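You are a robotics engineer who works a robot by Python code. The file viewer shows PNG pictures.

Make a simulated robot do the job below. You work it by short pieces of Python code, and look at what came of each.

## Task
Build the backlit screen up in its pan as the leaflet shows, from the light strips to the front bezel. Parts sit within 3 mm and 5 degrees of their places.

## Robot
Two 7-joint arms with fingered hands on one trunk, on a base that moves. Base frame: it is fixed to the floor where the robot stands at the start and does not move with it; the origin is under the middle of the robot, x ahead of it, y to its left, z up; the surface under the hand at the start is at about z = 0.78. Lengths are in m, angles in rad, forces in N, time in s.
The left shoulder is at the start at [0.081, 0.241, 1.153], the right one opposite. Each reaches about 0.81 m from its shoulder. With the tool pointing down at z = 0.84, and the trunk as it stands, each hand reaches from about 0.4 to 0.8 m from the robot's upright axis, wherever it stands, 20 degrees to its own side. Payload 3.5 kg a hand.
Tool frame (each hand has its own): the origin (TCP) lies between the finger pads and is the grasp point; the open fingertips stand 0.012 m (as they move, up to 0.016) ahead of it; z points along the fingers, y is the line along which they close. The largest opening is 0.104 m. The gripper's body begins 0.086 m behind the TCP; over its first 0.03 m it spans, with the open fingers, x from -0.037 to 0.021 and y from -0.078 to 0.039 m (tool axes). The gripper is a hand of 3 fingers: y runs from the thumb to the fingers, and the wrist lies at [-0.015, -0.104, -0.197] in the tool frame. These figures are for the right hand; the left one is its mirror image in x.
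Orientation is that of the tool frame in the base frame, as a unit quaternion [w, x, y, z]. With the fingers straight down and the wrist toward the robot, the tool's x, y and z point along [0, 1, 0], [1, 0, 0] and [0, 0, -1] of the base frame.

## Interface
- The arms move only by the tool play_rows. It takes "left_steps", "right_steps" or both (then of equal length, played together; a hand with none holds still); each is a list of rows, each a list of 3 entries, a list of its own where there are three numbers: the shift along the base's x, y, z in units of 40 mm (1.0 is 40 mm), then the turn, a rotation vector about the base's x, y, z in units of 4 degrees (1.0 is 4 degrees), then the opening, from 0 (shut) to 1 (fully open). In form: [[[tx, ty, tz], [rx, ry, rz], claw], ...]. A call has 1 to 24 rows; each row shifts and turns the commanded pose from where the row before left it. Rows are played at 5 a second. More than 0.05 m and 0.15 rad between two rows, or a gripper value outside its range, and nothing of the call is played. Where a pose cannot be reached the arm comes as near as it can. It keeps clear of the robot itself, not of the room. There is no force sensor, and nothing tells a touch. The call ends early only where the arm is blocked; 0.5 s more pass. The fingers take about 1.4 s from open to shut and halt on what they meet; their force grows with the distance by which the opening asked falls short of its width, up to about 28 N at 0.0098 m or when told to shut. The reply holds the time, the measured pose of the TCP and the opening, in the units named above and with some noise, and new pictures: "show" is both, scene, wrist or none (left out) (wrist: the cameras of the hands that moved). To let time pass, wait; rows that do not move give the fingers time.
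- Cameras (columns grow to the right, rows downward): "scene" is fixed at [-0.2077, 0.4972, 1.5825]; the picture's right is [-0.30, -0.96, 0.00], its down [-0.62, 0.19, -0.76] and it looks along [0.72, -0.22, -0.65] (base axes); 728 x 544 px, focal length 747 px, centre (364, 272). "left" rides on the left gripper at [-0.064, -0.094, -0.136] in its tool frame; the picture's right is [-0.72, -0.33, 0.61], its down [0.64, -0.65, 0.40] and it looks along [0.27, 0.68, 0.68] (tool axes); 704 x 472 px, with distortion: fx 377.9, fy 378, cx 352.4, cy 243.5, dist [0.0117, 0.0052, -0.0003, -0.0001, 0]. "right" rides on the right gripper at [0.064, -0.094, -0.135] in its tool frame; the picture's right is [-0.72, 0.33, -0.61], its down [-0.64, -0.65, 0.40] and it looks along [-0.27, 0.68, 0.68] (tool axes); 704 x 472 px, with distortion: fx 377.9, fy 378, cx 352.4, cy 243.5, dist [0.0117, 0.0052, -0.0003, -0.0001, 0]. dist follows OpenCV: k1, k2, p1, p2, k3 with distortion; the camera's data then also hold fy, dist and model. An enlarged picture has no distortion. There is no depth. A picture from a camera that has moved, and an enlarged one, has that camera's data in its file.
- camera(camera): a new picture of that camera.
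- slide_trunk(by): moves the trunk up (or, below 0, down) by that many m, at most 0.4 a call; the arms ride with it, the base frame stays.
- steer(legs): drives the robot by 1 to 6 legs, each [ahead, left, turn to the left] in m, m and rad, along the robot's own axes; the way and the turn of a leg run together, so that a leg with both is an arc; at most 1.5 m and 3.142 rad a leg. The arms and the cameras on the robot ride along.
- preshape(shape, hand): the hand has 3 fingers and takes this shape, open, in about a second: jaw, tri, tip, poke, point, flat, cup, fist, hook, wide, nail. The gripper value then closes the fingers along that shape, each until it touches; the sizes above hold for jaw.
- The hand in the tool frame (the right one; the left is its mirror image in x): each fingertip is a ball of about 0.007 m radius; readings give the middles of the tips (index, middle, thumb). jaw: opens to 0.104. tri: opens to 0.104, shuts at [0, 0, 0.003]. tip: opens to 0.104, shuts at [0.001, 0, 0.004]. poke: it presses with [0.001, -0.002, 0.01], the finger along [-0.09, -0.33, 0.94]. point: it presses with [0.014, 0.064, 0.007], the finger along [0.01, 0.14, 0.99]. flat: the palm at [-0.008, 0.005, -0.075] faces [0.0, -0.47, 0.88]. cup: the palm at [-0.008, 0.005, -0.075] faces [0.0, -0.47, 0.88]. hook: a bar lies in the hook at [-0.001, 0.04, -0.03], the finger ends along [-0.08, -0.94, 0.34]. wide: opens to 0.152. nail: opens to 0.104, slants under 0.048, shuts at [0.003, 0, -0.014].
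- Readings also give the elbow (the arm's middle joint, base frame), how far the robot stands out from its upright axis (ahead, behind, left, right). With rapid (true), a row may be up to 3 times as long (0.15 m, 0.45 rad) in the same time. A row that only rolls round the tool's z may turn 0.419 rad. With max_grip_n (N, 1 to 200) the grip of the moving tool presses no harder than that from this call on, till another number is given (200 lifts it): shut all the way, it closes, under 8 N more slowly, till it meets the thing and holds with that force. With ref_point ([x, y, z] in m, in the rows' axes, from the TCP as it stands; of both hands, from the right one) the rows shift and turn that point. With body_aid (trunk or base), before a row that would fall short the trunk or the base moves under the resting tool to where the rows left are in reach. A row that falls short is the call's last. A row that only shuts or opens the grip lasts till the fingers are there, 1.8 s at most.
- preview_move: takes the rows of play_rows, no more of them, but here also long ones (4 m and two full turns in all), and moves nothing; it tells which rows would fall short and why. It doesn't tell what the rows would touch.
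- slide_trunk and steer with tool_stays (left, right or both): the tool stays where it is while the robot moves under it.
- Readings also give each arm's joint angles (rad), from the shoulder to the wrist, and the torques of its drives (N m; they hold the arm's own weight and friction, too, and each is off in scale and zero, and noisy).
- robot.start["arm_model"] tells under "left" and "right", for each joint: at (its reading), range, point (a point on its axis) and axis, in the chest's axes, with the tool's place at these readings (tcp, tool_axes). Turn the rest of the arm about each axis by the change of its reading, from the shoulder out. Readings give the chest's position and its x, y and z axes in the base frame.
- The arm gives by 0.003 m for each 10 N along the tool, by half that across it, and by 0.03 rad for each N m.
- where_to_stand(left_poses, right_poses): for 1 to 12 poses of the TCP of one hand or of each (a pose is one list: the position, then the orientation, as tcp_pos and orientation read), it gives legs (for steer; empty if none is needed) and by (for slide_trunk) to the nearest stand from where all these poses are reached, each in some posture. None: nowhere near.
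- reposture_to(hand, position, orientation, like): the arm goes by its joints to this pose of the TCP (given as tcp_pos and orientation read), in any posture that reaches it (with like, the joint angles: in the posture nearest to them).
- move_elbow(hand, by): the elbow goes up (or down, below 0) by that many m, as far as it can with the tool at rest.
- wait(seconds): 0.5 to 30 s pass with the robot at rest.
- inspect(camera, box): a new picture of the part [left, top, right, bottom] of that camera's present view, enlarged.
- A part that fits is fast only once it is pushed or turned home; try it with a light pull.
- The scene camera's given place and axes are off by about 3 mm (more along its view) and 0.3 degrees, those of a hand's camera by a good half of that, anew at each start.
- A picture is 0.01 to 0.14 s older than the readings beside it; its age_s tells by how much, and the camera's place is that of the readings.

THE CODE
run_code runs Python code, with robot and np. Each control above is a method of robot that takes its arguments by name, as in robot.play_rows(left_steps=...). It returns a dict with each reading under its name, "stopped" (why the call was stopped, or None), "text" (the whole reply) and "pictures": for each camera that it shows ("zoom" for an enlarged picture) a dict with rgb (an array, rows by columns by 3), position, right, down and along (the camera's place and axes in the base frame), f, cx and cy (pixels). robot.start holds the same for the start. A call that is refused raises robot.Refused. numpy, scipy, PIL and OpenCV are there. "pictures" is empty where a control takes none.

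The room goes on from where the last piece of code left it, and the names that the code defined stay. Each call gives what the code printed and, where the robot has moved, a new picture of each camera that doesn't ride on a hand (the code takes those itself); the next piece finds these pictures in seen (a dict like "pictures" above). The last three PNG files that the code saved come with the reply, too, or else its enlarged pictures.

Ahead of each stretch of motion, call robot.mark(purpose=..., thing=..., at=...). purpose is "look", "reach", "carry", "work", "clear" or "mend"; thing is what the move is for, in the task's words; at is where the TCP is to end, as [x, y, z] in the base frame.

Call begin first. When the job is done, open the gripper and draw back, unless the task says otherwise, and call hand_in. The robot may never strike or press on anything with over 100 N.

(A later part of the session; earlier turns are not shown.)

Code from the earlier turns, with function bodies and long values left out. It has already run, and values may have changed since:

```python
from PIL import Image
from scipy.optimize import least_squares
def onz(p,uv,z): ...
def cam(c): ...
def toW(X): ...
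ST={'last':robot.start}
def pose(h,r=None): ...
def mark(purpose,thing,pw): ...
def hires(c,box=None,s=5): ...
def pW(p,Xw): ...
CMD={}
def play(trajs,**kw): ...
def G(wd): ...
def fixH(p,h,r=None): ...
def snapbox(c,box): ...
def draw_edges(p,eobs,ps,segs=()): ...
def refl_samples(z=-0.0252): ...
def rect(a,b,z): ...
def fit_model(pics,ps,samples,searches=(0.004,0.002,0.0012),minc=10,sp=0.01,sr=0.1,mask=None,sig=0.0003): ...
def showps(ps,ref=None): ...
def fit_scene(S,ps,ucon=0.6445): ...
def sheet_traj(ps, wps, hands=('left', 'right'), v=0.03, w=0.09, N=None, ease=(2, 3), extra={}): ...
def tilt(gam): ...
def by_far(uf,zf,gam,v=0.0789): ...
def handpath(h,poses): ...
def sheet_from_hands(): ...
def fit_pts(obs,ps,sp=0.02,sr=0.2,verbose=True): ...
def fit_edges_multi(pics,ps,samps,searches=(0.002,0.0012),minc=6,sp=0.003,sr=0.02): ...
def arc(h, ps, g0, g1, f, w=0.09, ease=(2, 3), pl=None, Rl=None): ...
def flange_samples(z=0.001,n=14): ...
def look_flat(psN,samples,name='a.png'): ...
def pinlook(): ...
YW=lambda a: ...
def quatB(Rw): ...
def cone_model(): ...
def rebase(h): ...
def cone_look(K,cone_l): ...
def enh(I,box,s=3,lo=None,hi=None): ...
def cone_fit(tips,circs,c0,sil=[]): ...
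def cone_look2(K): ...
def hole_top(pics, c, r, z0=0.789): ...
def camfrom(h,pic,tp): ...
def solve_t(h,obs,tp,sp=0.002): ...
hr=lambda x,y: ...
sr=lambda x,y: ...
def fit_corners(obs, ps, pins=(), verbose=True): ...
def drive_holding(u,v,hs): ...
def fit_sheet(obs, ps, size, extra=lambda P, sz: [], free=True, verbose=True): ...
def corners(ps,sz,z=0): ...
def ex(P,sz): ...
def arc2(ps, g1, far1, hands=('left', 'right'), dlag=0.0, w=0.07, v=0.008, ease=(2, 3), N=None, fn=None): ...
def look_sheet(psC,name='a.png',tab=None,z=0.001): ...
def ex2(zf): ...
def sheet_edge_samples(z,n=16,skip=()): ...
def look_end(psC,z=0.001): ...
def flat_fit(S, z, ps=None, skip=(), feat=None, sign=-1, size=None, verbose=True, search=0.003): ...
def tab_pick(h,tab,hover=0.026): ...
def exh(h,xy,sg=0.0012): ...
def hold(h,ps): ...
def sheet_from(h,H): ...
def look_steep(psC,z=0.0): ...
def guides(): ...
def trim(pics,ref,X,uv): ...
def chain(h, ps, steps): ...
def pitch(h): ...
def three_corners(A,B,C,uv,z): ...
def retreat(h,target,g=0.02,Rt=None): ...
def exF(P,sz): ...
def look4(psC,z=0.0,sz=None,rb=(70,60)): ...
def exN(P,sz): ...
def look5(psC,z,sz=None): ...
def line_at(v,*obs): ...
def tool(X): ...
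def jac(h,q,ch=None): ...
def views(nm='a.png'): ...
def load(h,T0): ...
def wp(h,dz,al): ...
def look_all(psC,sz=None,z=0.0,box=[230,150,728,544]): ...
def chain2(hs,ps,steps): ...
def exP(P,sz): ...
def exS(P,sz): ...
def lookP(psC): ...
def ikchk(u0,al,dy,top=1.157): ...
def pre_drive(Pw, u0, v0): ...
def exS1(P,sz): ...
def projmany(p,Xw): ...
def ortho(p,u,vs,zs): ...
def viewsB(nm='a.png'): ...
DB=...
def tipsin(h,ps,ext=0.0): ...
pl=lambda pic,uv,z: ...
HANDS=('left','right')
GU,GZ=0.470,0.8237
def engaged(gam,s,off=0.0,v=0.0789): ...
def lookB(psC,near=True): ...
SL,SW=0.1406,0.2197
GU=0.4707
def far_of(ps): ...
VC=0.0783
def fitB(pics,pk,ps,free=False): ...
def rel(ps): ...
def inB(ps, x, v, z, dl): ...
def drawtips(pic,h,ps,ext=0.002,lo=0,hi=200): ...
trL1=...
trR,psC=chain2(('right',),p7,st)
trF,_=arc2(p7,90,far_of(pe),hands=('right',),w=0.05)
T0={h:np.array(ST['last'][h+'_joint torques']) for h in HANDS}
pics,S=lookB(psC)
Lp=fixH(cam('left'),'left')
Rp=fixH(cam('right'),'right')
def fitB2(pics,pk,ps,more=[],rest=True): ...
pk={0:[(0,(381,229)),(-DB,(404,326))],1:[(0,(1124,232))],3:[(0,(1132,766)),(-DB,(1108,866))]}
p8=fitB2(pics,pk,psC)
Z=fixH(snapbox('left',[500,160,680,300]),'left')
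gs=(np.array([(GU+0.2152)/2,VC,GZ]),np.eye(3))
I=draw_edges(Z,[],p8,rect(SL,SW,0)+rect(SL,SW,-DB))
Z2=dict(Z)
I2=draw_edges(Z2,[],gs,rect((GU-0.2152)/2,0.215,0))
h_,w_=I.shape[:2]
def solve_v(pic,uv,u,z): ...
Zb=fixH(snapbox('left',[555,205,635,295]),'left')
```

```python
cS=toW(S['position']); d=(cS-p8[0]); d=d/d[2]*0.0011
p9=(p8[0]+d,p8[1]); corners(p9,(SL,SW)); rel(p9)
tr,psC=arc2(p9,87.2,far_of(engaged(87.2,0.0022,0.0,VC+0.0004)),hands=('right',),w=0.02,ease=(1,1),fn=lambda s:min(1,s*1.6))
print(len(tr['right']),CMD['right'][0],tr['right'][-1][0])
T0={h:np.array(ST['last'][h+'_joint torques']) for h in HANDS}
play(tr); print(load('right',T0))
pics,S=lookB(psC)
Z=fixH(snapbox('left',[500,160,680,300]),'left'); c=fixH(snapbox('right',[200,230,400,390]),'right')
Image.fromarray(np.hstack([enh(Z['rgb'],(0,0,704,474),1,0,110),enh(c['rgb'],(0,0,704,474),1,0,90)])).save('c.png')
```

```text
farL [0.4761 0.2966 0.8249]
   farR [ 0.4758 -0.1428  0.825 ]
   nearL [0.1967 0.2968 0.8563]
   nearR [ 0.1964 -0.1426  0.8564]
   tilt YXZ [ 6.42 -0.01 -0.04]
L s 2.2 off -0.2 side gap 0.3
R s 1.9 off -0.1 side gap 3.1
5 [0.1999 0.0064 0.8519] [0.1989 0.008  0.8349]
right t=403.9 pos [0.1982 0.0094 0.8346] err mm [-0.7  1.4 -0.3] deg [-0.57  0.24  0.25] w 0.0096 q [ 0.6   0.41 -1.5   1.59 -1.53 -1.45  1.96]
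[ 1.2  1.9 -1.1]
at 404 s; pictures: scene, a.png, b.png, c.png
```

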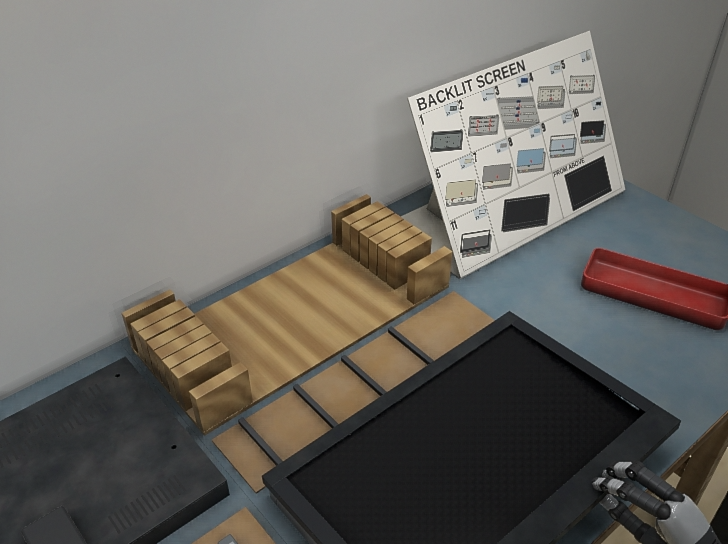

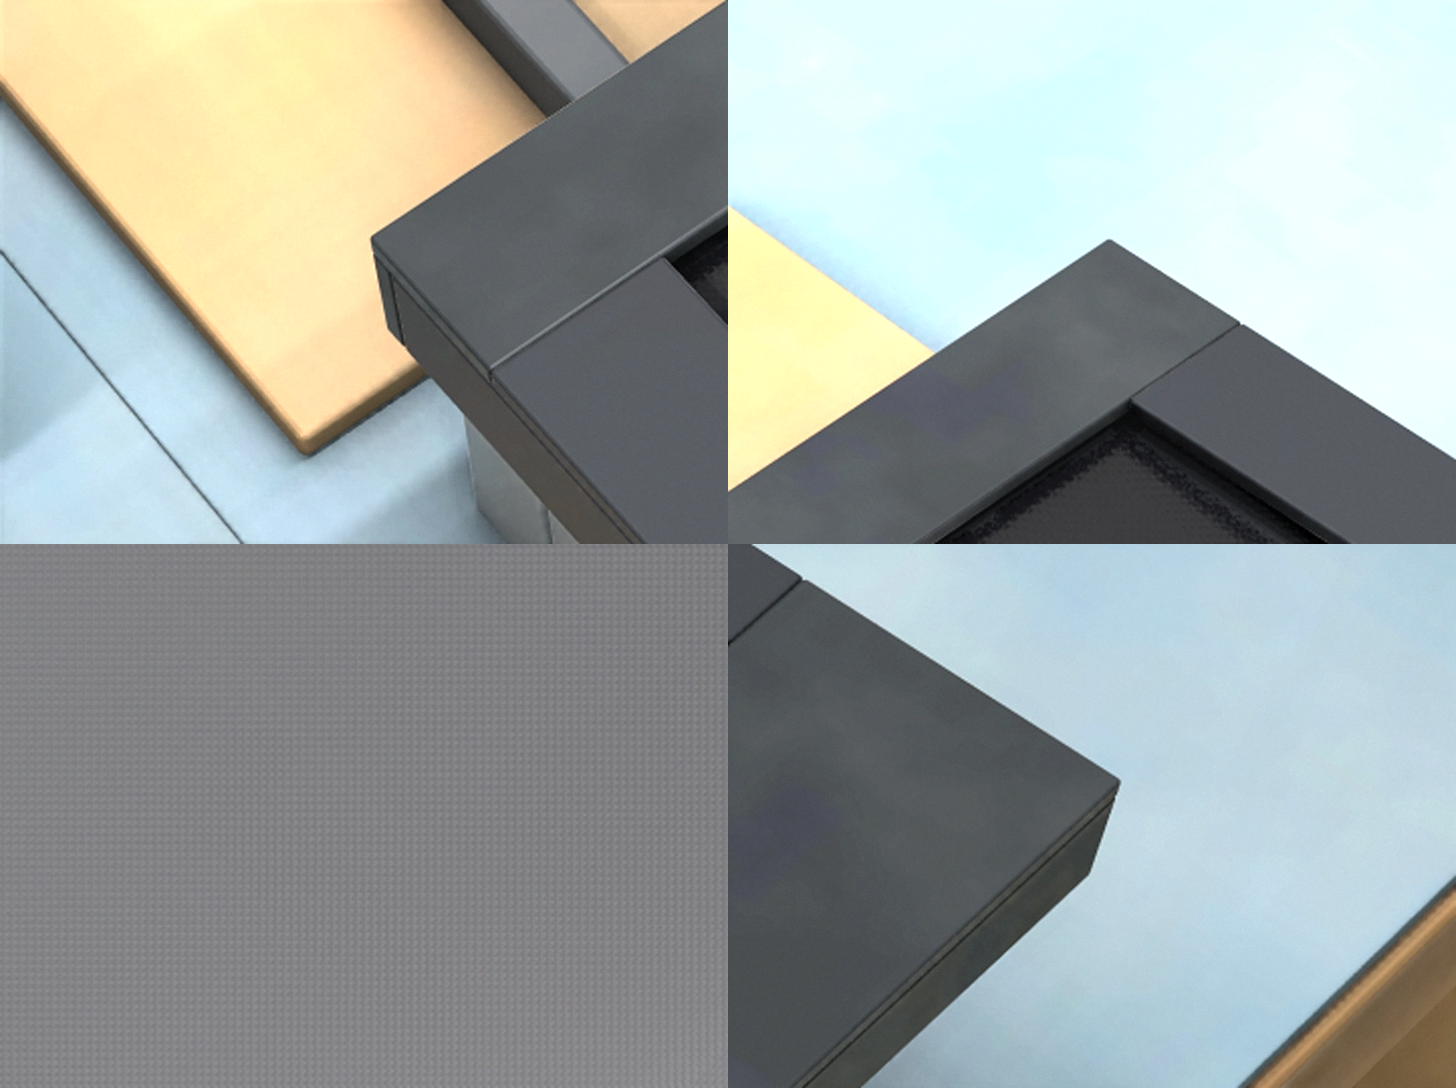

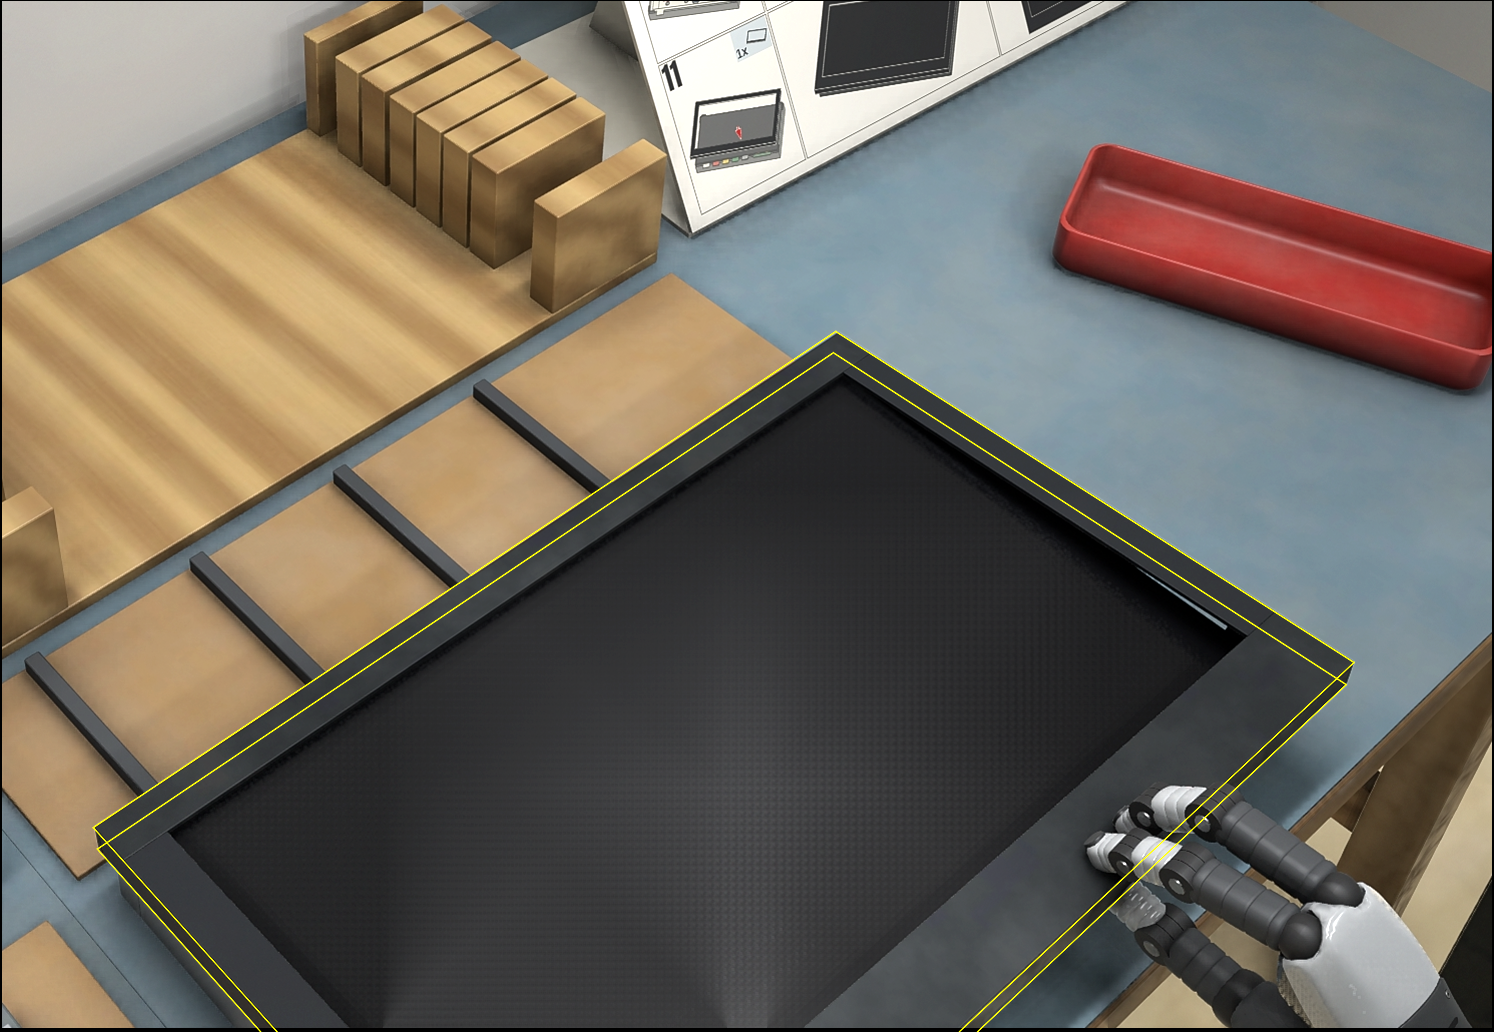

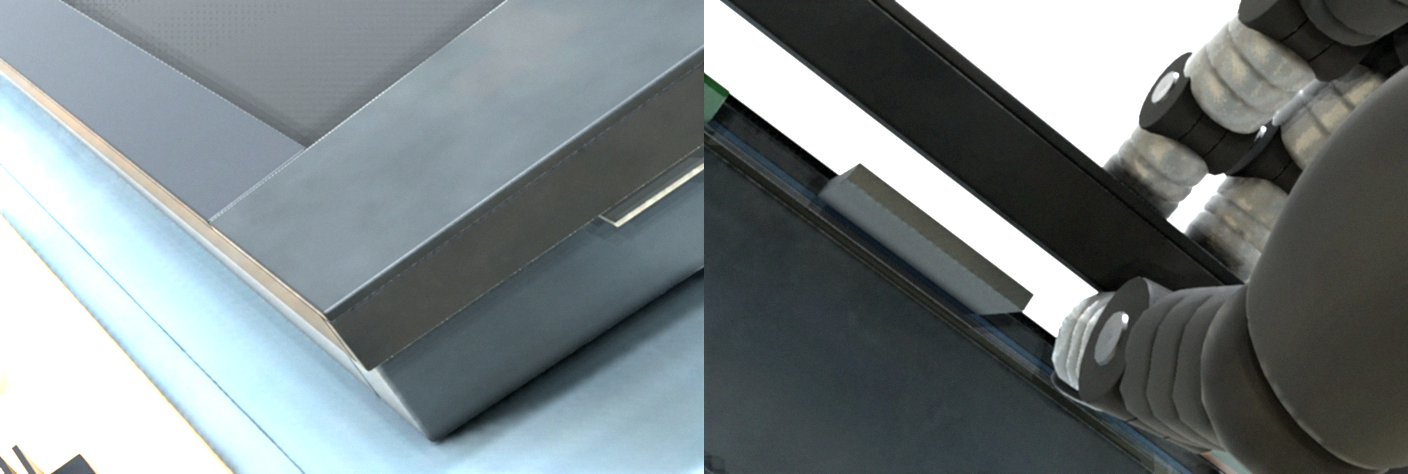

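```python
pk={0:[(0,(371,236)),(-DB,(389,330))],1:[(0,(1109,238))],3:[(0,(1121,780)),(-DB,(1089,876))]}
p10=fitB2(pics,pk,psC); d=(cS-p10[0]); 
o=np.mean([-(p10[1].T@(np.array([GU,VC+sy*0.215,GZ])-p10[0]))[2]-0.002 for sy in (1,-1)]); p10=(p10[0]-d/d[2]*o,p10[1])
corners(p10,(SL,SW)); rel(p10); print(tipsin('right',p10,0.002))
for n,uv,u,z in (('bezel top',(324,316),0.195,0.8395),('bezel bottom',(366,371),0.1945,0.8255),('pan corner bottom',(434,440),0.216,0.780),('tab corner',(617,226),0.202,0.816)):
    print(n,solve_v(Z,uv,u,z))
tp=pose('right'); print([np.round(tp[0]+tp[1]@(np.array(t)+[0,0,0.002]),4) for t in ST['last']['right_fingertips']])
Zc=fixH(snapbox('left',[600,110,704,220]),'left')
Image.fromarray(enh(Zc['rgb'],(0,0,Zc['rgb'].shape[1],Zc['rgb'].shape[0]),2,0,110)).save('a.png')
```

```text
res sigma [ 0.3  0.7 -0.1 -1.6 -2.   0.   0.7  1.5  1.1 -0.9 -0.3 -1.2] size [0.1406 0.2197]
   farL [0.4757 0.2981 0.8254]
   farR [ 0.4751 -0.1413  0.8255]
   nearL [0.1948 0.2984 0.8396]
   nearR [ 0.1943 -0.141   0.8397]
   tilt YXZ [ 2.9  -0.01 -0.07]
L s 1.9 off -0.1 side gap 1.8
R s 1.3 off 0.0 side gap 1.6
[[ 12.7 -61.9   5.2]
 [ 12.4 -80.    7.1]
 [  6.2 -68.7 -17.7]]
bezel top [0.1962 0.299  0.8408]
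bezel bottom [0.1958 0.299  0.8267]
pan corner bottom [0.2168 0.2932 0.7807]
tab corner [0.2017 0.2562 0.8157]
[array([0.2074, 0.0168, 0.8442]), array([ 0.2072, -0.0013,  0.8461]), array([0.1998, 0.01  , 0.8216])]
at 404 s; pictures: a.png
```

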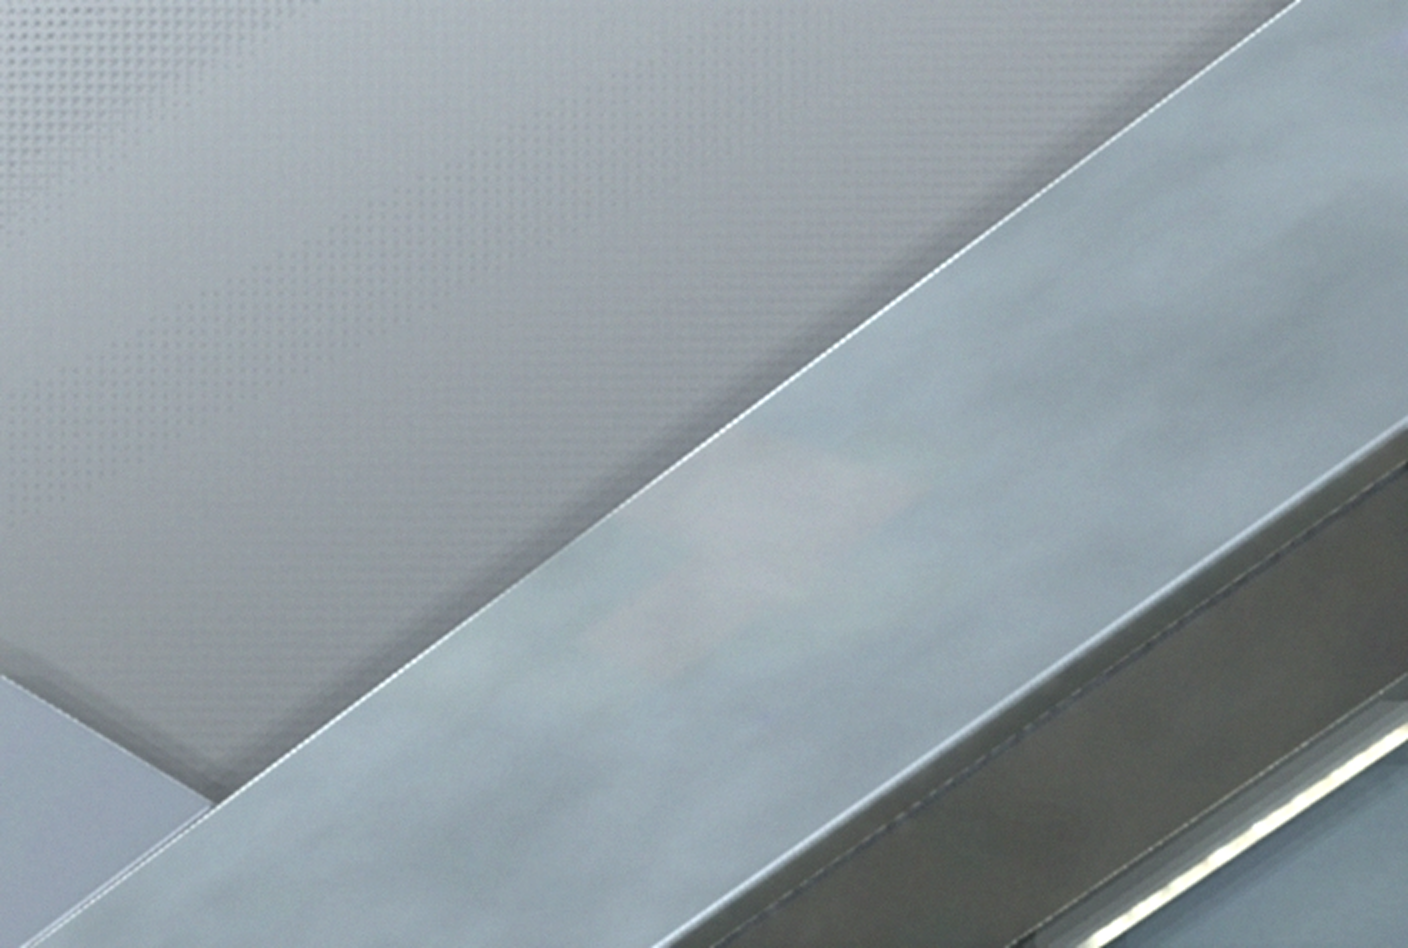

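```python
A=snapbox('scene',[445,200,505,262]); B=snapbox('scene',[490,150,620,250]); 
Image.fromarray(np.hstack([np.array(Image.fromarray(X['rgb']).resize((int(X['rgb'].shape[1]*1.3),int(X['rgb'].shape[0]*1.3)))) for X in (A,B)])).save('a.png')
Hh=hires('scene',[400,25,630,280],6); Image.fromarray(Hh['rgb']).save('b.png')
```

```text
at 404 s; pictures: a.png, b.png
```

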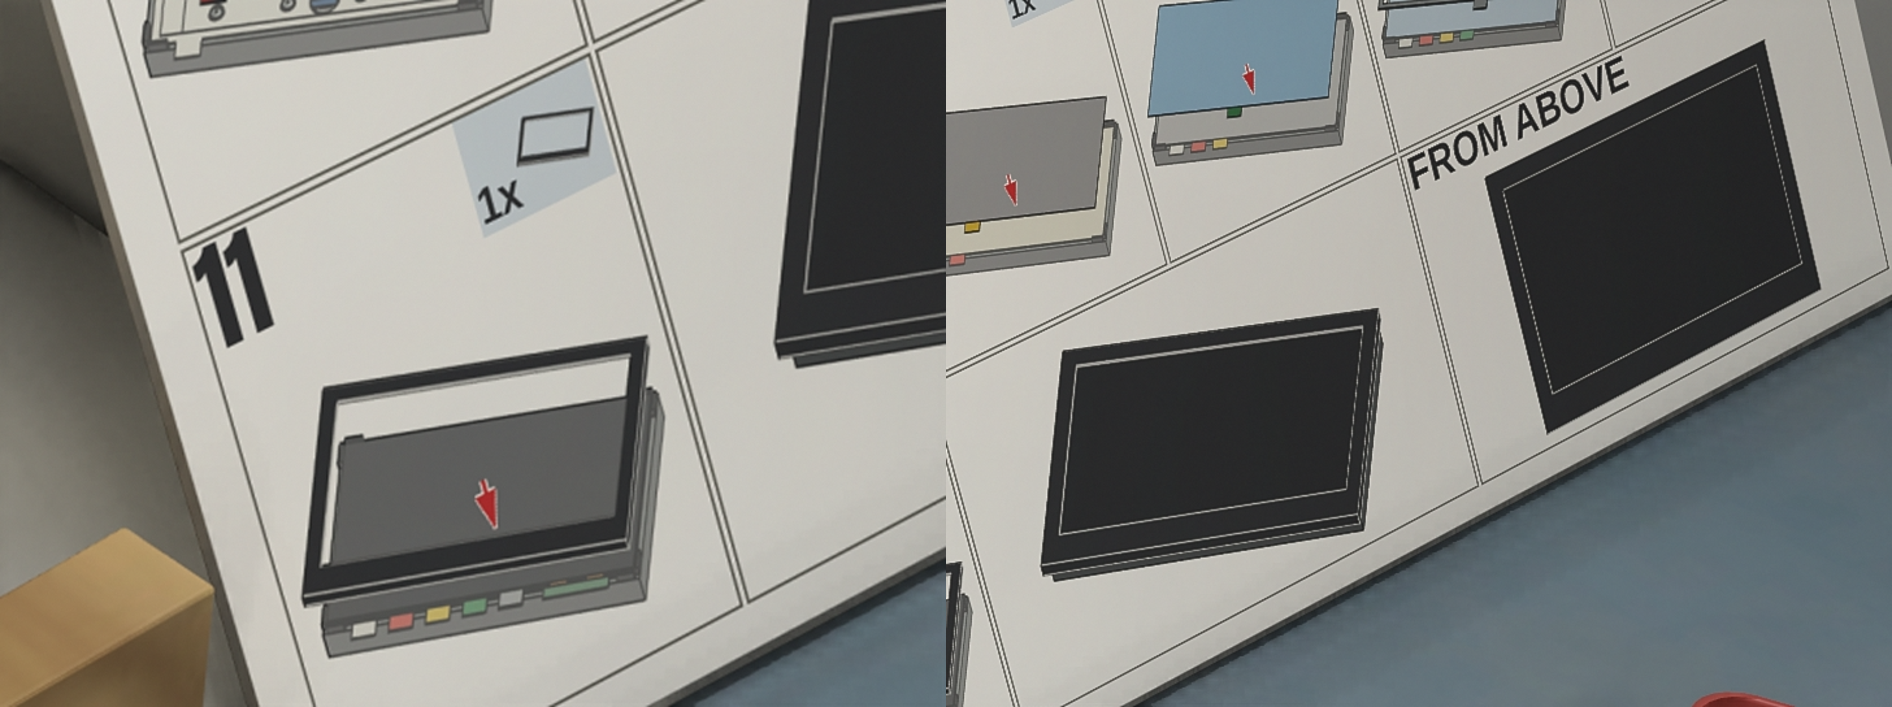

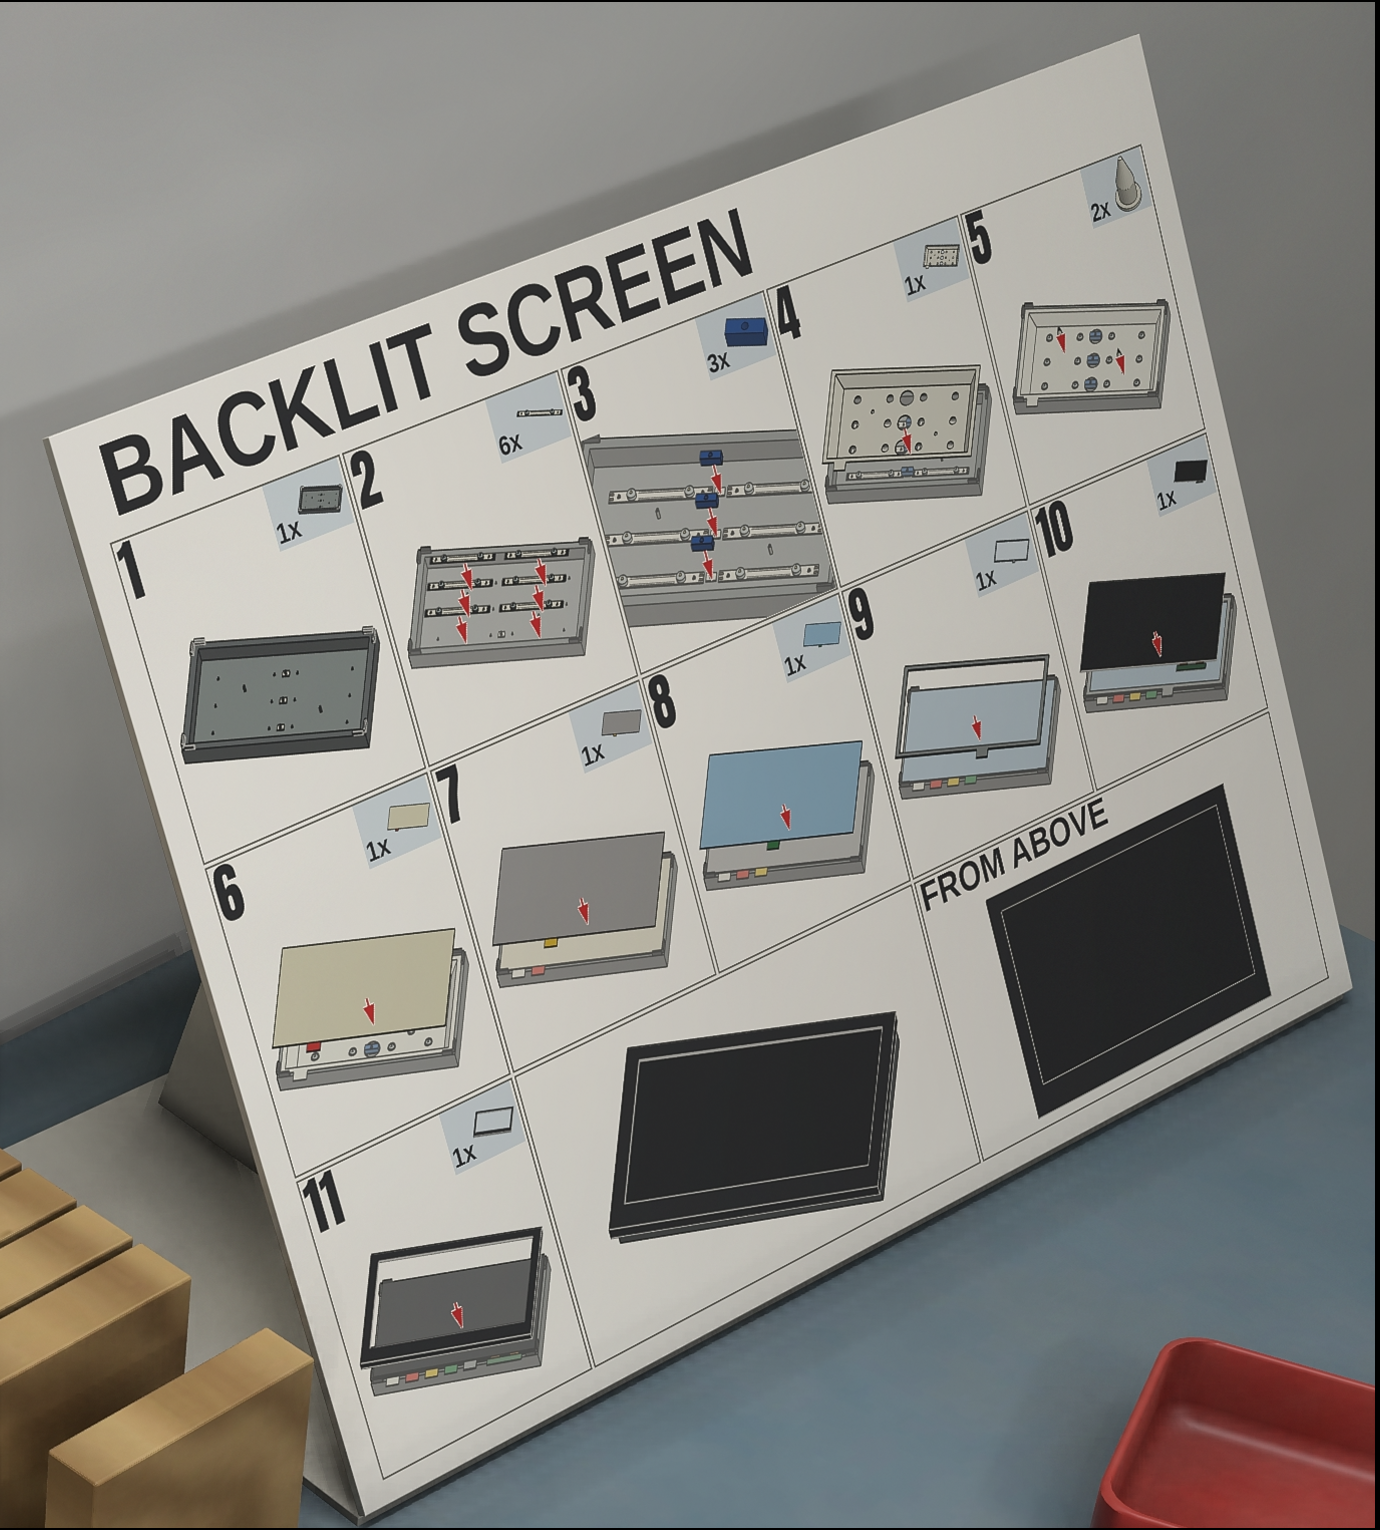

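```python
tr,psC=arc2(p10,90.1,far_of(engaged(90,0.0016,0.0,VC)),hands=('right',),w=0.016,ease=(1,2))
print(len(tr['right']),CMD['right'][0],tr['right'][-1][0])
T0={h:np.array(ST['last'][h+'_joint torques']) for h in HANDS}
play(tr); print(load('right',T0))
pics,S=lookB(psC)
Z=fixH(snapbox('left',[500,160,680,300]),'left'); c=fixH(snapbox('right',[200,230,400,390]),'right')
Image.fromarray(np.hstack([enh(Z['rgb'],(0,0,704,474),1,0,110),enh(c['rgb'],(0,0,704,474),1,0,90)])).save('c.png')
```

```text
5 [0.1989 0.008  0.8349] [0.1988 0.0076 0.8206]
right t=405.2 pos [0.1974 0.0096 0.8205] err mm [-1.3  2.  -0.1] deg [-0.82 -0.06  0.29] w 0.0096 q [ 0.6   0.37 -1.51  1.46 -1.6  -1.49  2.05]
[ 0.1  0.1 -3.3]
at 405 s; pictures: scene, a.png, b.png, c.png
```

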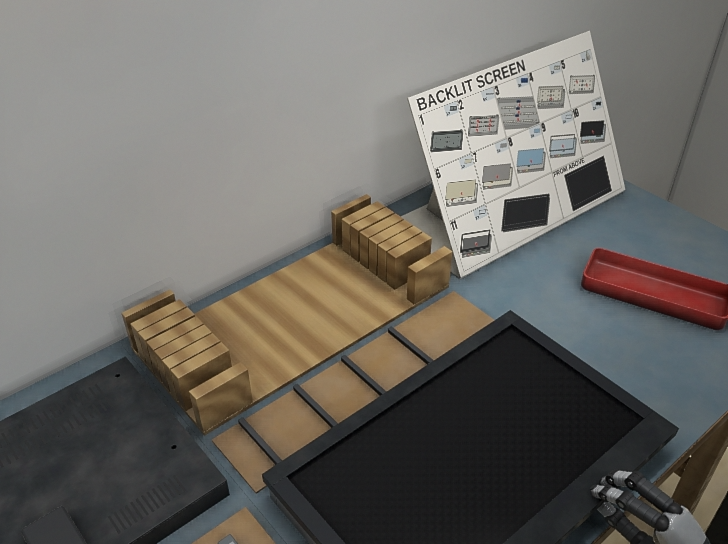

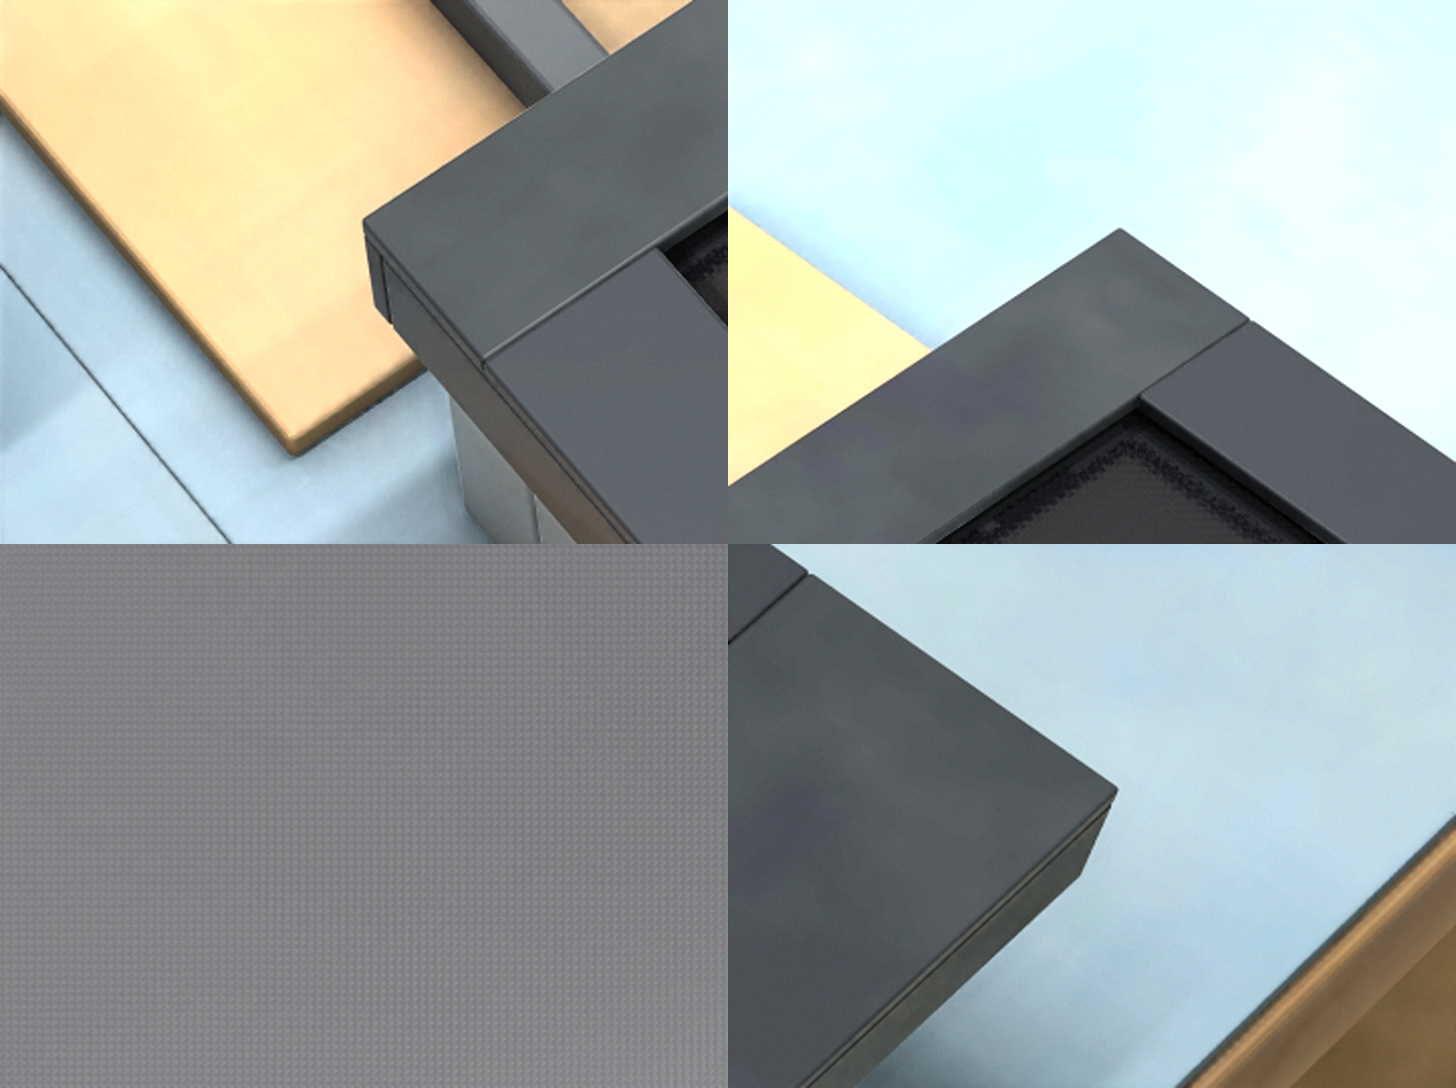

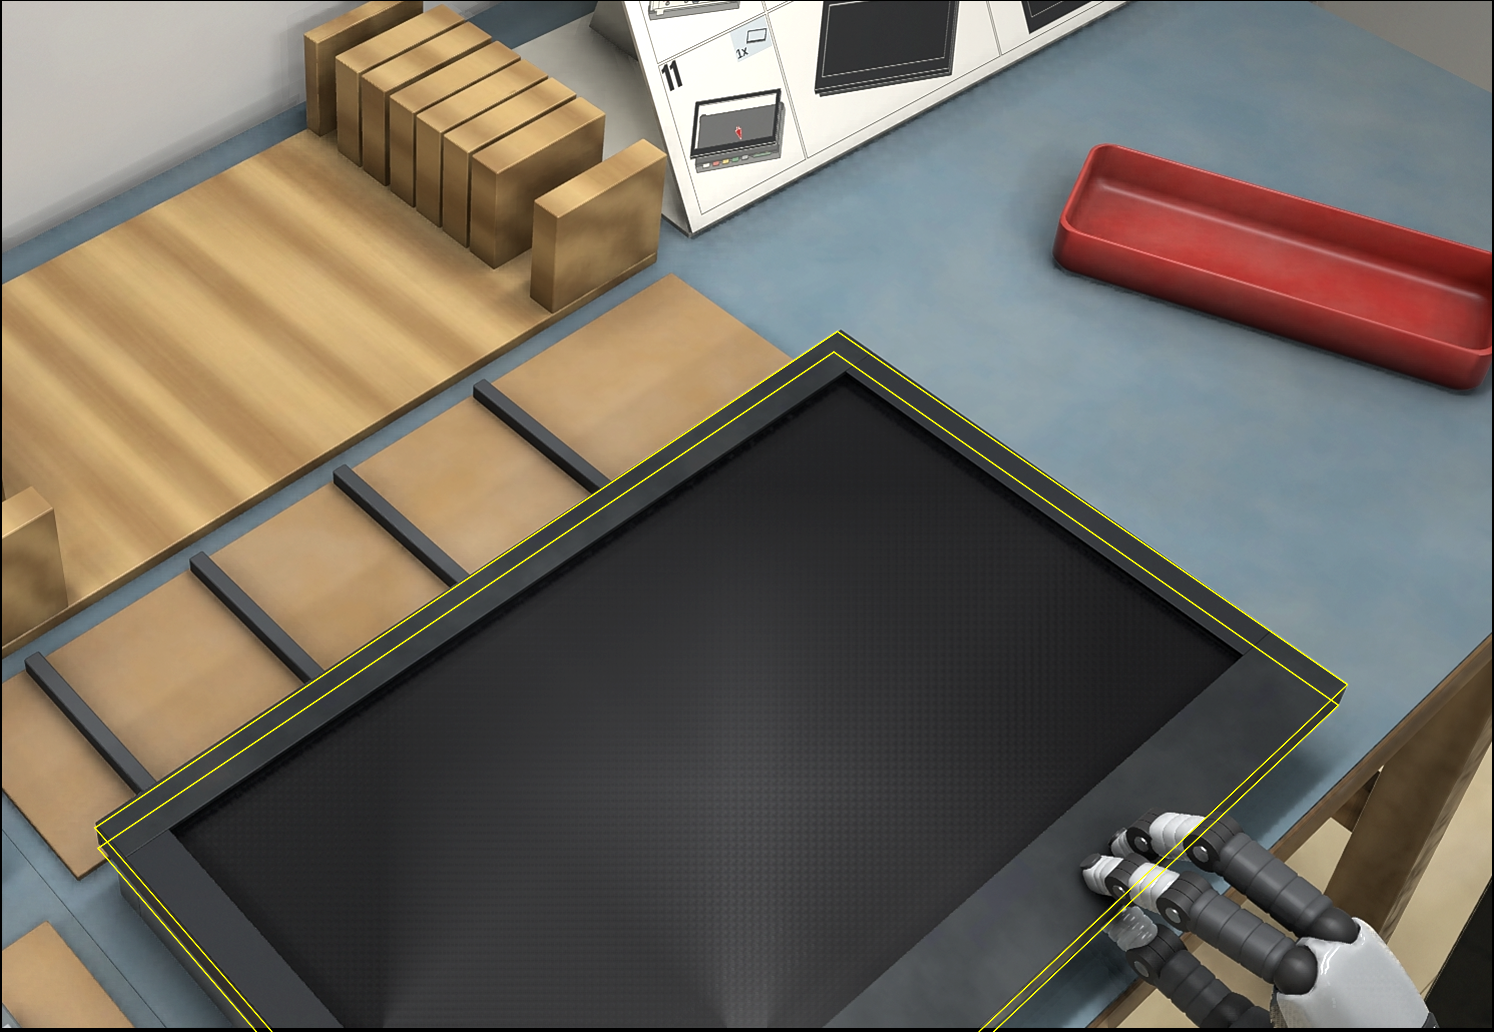

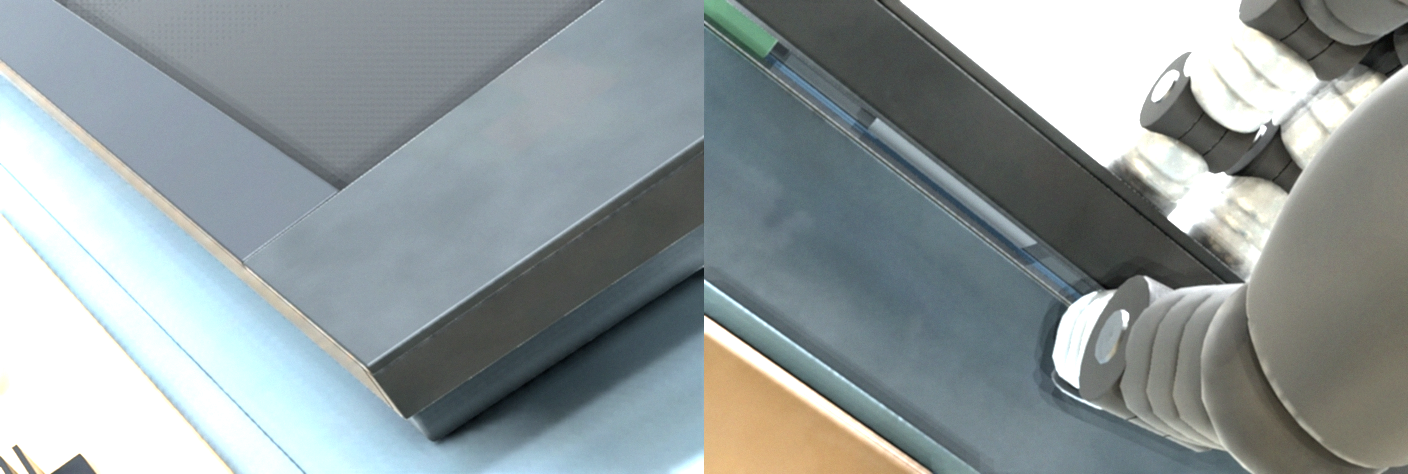

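```python
pk={0:[(0,(362,218)),(-DB,(375,307))],1:[(0,(1120,227))],3:[(0,(1119,789)),(-DB,(1081,877))]}
for k,sx,sy in ((0,1,1),(1,1,-1),(3,-1,-1)):
    uv=np.array(pk[k][0][1],float)-[728*(k%2),544*(k//2)]
    print(k,np.round(onz(pics[k],uv,0.8257),4))
print(np.round(onz(Z,np.array([365.,368]),0.8257),4),np.round(onz(Z,np.array([405.,418]),0.8117),4),np.round(onz(Z,np.array([434.,440]),0.78),4))
p11=fitB(pics,pk,psC); corners(p11,(SL,SW)); rel(p11)
print(tipsin('right',psC,0.002))
```

```text
0 [0.3229 0.4595 0.8257]
1 [0.4932 0.0537 0.8257]
3 [ 0.2333 -0.0538  0.8257]
[0.0646 0.3522 0.8257] [0.0646 0.3519 0.8117] [0.0851 0.3549 0.78  ]
res sigma [-0.1  1.2  0.  -1.3 -0.2  0.1 -0.2  0.9  0.4 -0.9] size [0.1406 0.2197]
   farL [0.4787 0.2956 0.8225]
   farR [ 0.4749 -0.1438  0.8256]
   nearL [0.1975 0.298  0.8216]
   nearR [ 0.1937 -0.1414  0.8247]
   tilt YXZ [-0.18 -0.4  -0.49]
L s 5.0 off -3.2 side gap -0.7
R s 1.3 off -0.2 side gap 4.1
[[ 12.  -61.2   5.4]
 [ 11.7 -79.3   7.4]
 [  5.6 -68.1 -17.6]]
at 405 s; pictures: none, as the robot has not moved
```

```python
def cornW(pics,pk,z=0.8257):
    for k in pk:
        uv=np.array(pk[k][0][1],float)-[728*(k%2),544*(k//2)]
        print(k,np.round(toW(onz(pics[k],uv,z)),4))
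cornW(pics,pk)
print(np.round(toW(onz(Z,np.array([365.,368]),0.8257)),4),np.round(toW(onz(Z,np.array([405.,418]),0.8117)),4),np.round(toW(onz(Z,np.array([434.,440]),0.78)),4))
```

```text
0 [0.477  0.2963 0.8257]
1 [ 0.4748 -0.1438  0.8257]
3 [ 0.1936 -0.1408  0.8257]
[0.1974 0.2987 0.8257] [0.1973 0.2985 0.8117] [0.2173 0.2932 0.78  ]
at 405 s; pictures: none, as the robot has not moved
```

```python
import types
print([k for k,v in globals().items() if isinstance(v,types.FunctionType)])
p,R=CMD['right']
mark('clear','front bezel',p)
play({'right':[(p,R,G(0.026))]})
print(load('right',T0))
pics,S=lookB(psC)
Z=fixH(snapbox('left',[500,160,680,300]),'left'); c=fixH(snapbox('right',[200,230,400,390]),'right')
Image.fromarray(np.hstack([enh(Z['rgb'],(0,0,704,474),1,0,110),enh(c['rgb'],(0,0,704,474),1,0,90)])).save('c.png')
```

```text
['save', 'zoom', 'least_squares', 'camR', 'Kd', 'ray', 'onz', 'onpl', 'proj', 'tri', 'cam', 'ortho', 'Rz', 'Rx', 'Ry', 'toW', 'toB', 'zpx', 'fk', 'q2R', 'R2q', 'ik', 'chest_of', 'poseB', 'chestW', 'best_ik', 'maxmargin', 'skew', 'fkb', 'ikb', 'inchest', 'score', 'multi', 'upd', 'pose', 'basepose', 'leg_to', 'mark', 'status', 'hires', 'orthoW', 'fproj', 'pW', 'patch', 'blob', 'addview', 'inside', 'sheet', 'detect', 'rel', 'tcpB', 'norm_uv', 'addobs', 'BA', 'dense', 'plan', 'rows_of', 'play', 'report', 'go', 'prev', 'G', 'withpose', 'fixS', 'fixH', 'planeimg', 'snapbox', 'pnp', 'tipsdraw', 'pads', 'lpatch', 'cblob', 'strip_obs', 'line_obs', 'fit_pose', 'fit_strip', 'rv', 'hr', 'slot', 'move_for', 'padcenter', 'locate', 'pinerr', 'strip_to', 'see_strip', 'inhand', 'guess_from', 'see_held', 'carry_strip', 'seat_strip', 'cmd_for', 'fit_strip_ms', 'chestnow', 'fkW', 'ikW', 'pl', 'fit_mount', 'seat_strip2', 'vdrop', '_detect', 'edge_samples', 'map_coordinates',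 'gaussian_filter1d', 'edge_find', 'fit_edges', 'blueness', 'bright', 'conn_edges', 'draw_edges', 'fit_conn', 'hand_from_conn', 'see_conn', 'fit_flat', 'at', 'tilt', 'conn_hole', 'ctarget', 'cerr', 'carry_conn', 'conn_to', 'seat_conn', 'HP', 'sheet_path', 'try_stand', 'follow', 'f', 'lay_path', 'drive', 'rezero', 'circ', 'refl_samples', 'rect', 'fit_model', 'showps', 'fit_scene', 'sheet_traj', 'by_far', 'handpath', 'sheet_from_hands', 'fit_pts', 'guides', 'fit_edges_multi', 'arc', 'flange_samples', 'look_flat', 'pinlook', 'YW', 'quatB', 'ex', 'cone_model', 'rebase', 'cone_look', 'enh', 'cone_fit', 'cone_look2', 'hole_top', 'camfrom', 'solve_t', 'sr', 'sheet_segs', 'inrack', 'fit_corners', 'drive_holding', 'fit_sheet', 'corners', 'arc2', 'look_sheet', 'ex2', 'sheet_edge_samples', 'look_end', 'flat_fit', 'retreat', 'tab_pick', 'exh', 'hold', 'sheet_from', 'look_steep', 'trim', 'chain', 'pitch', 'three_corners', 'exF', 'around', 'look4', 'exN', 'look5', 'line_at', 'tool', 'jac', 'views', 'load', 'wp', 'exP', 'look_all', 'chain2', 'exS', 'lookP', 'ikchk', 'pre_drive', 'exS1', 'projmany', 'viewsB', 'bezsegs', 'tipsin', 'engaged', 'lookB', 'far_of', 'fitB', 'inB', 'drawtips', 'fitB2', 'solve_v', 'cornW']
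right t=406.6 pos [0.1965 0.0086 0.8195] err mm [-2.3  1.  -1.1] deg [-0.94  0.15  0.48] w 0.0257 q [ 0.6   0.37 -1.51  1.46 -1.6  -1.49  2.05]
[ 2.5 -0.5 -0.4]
at 407 s; pictures: scene, a.png, b.png, c.png
```

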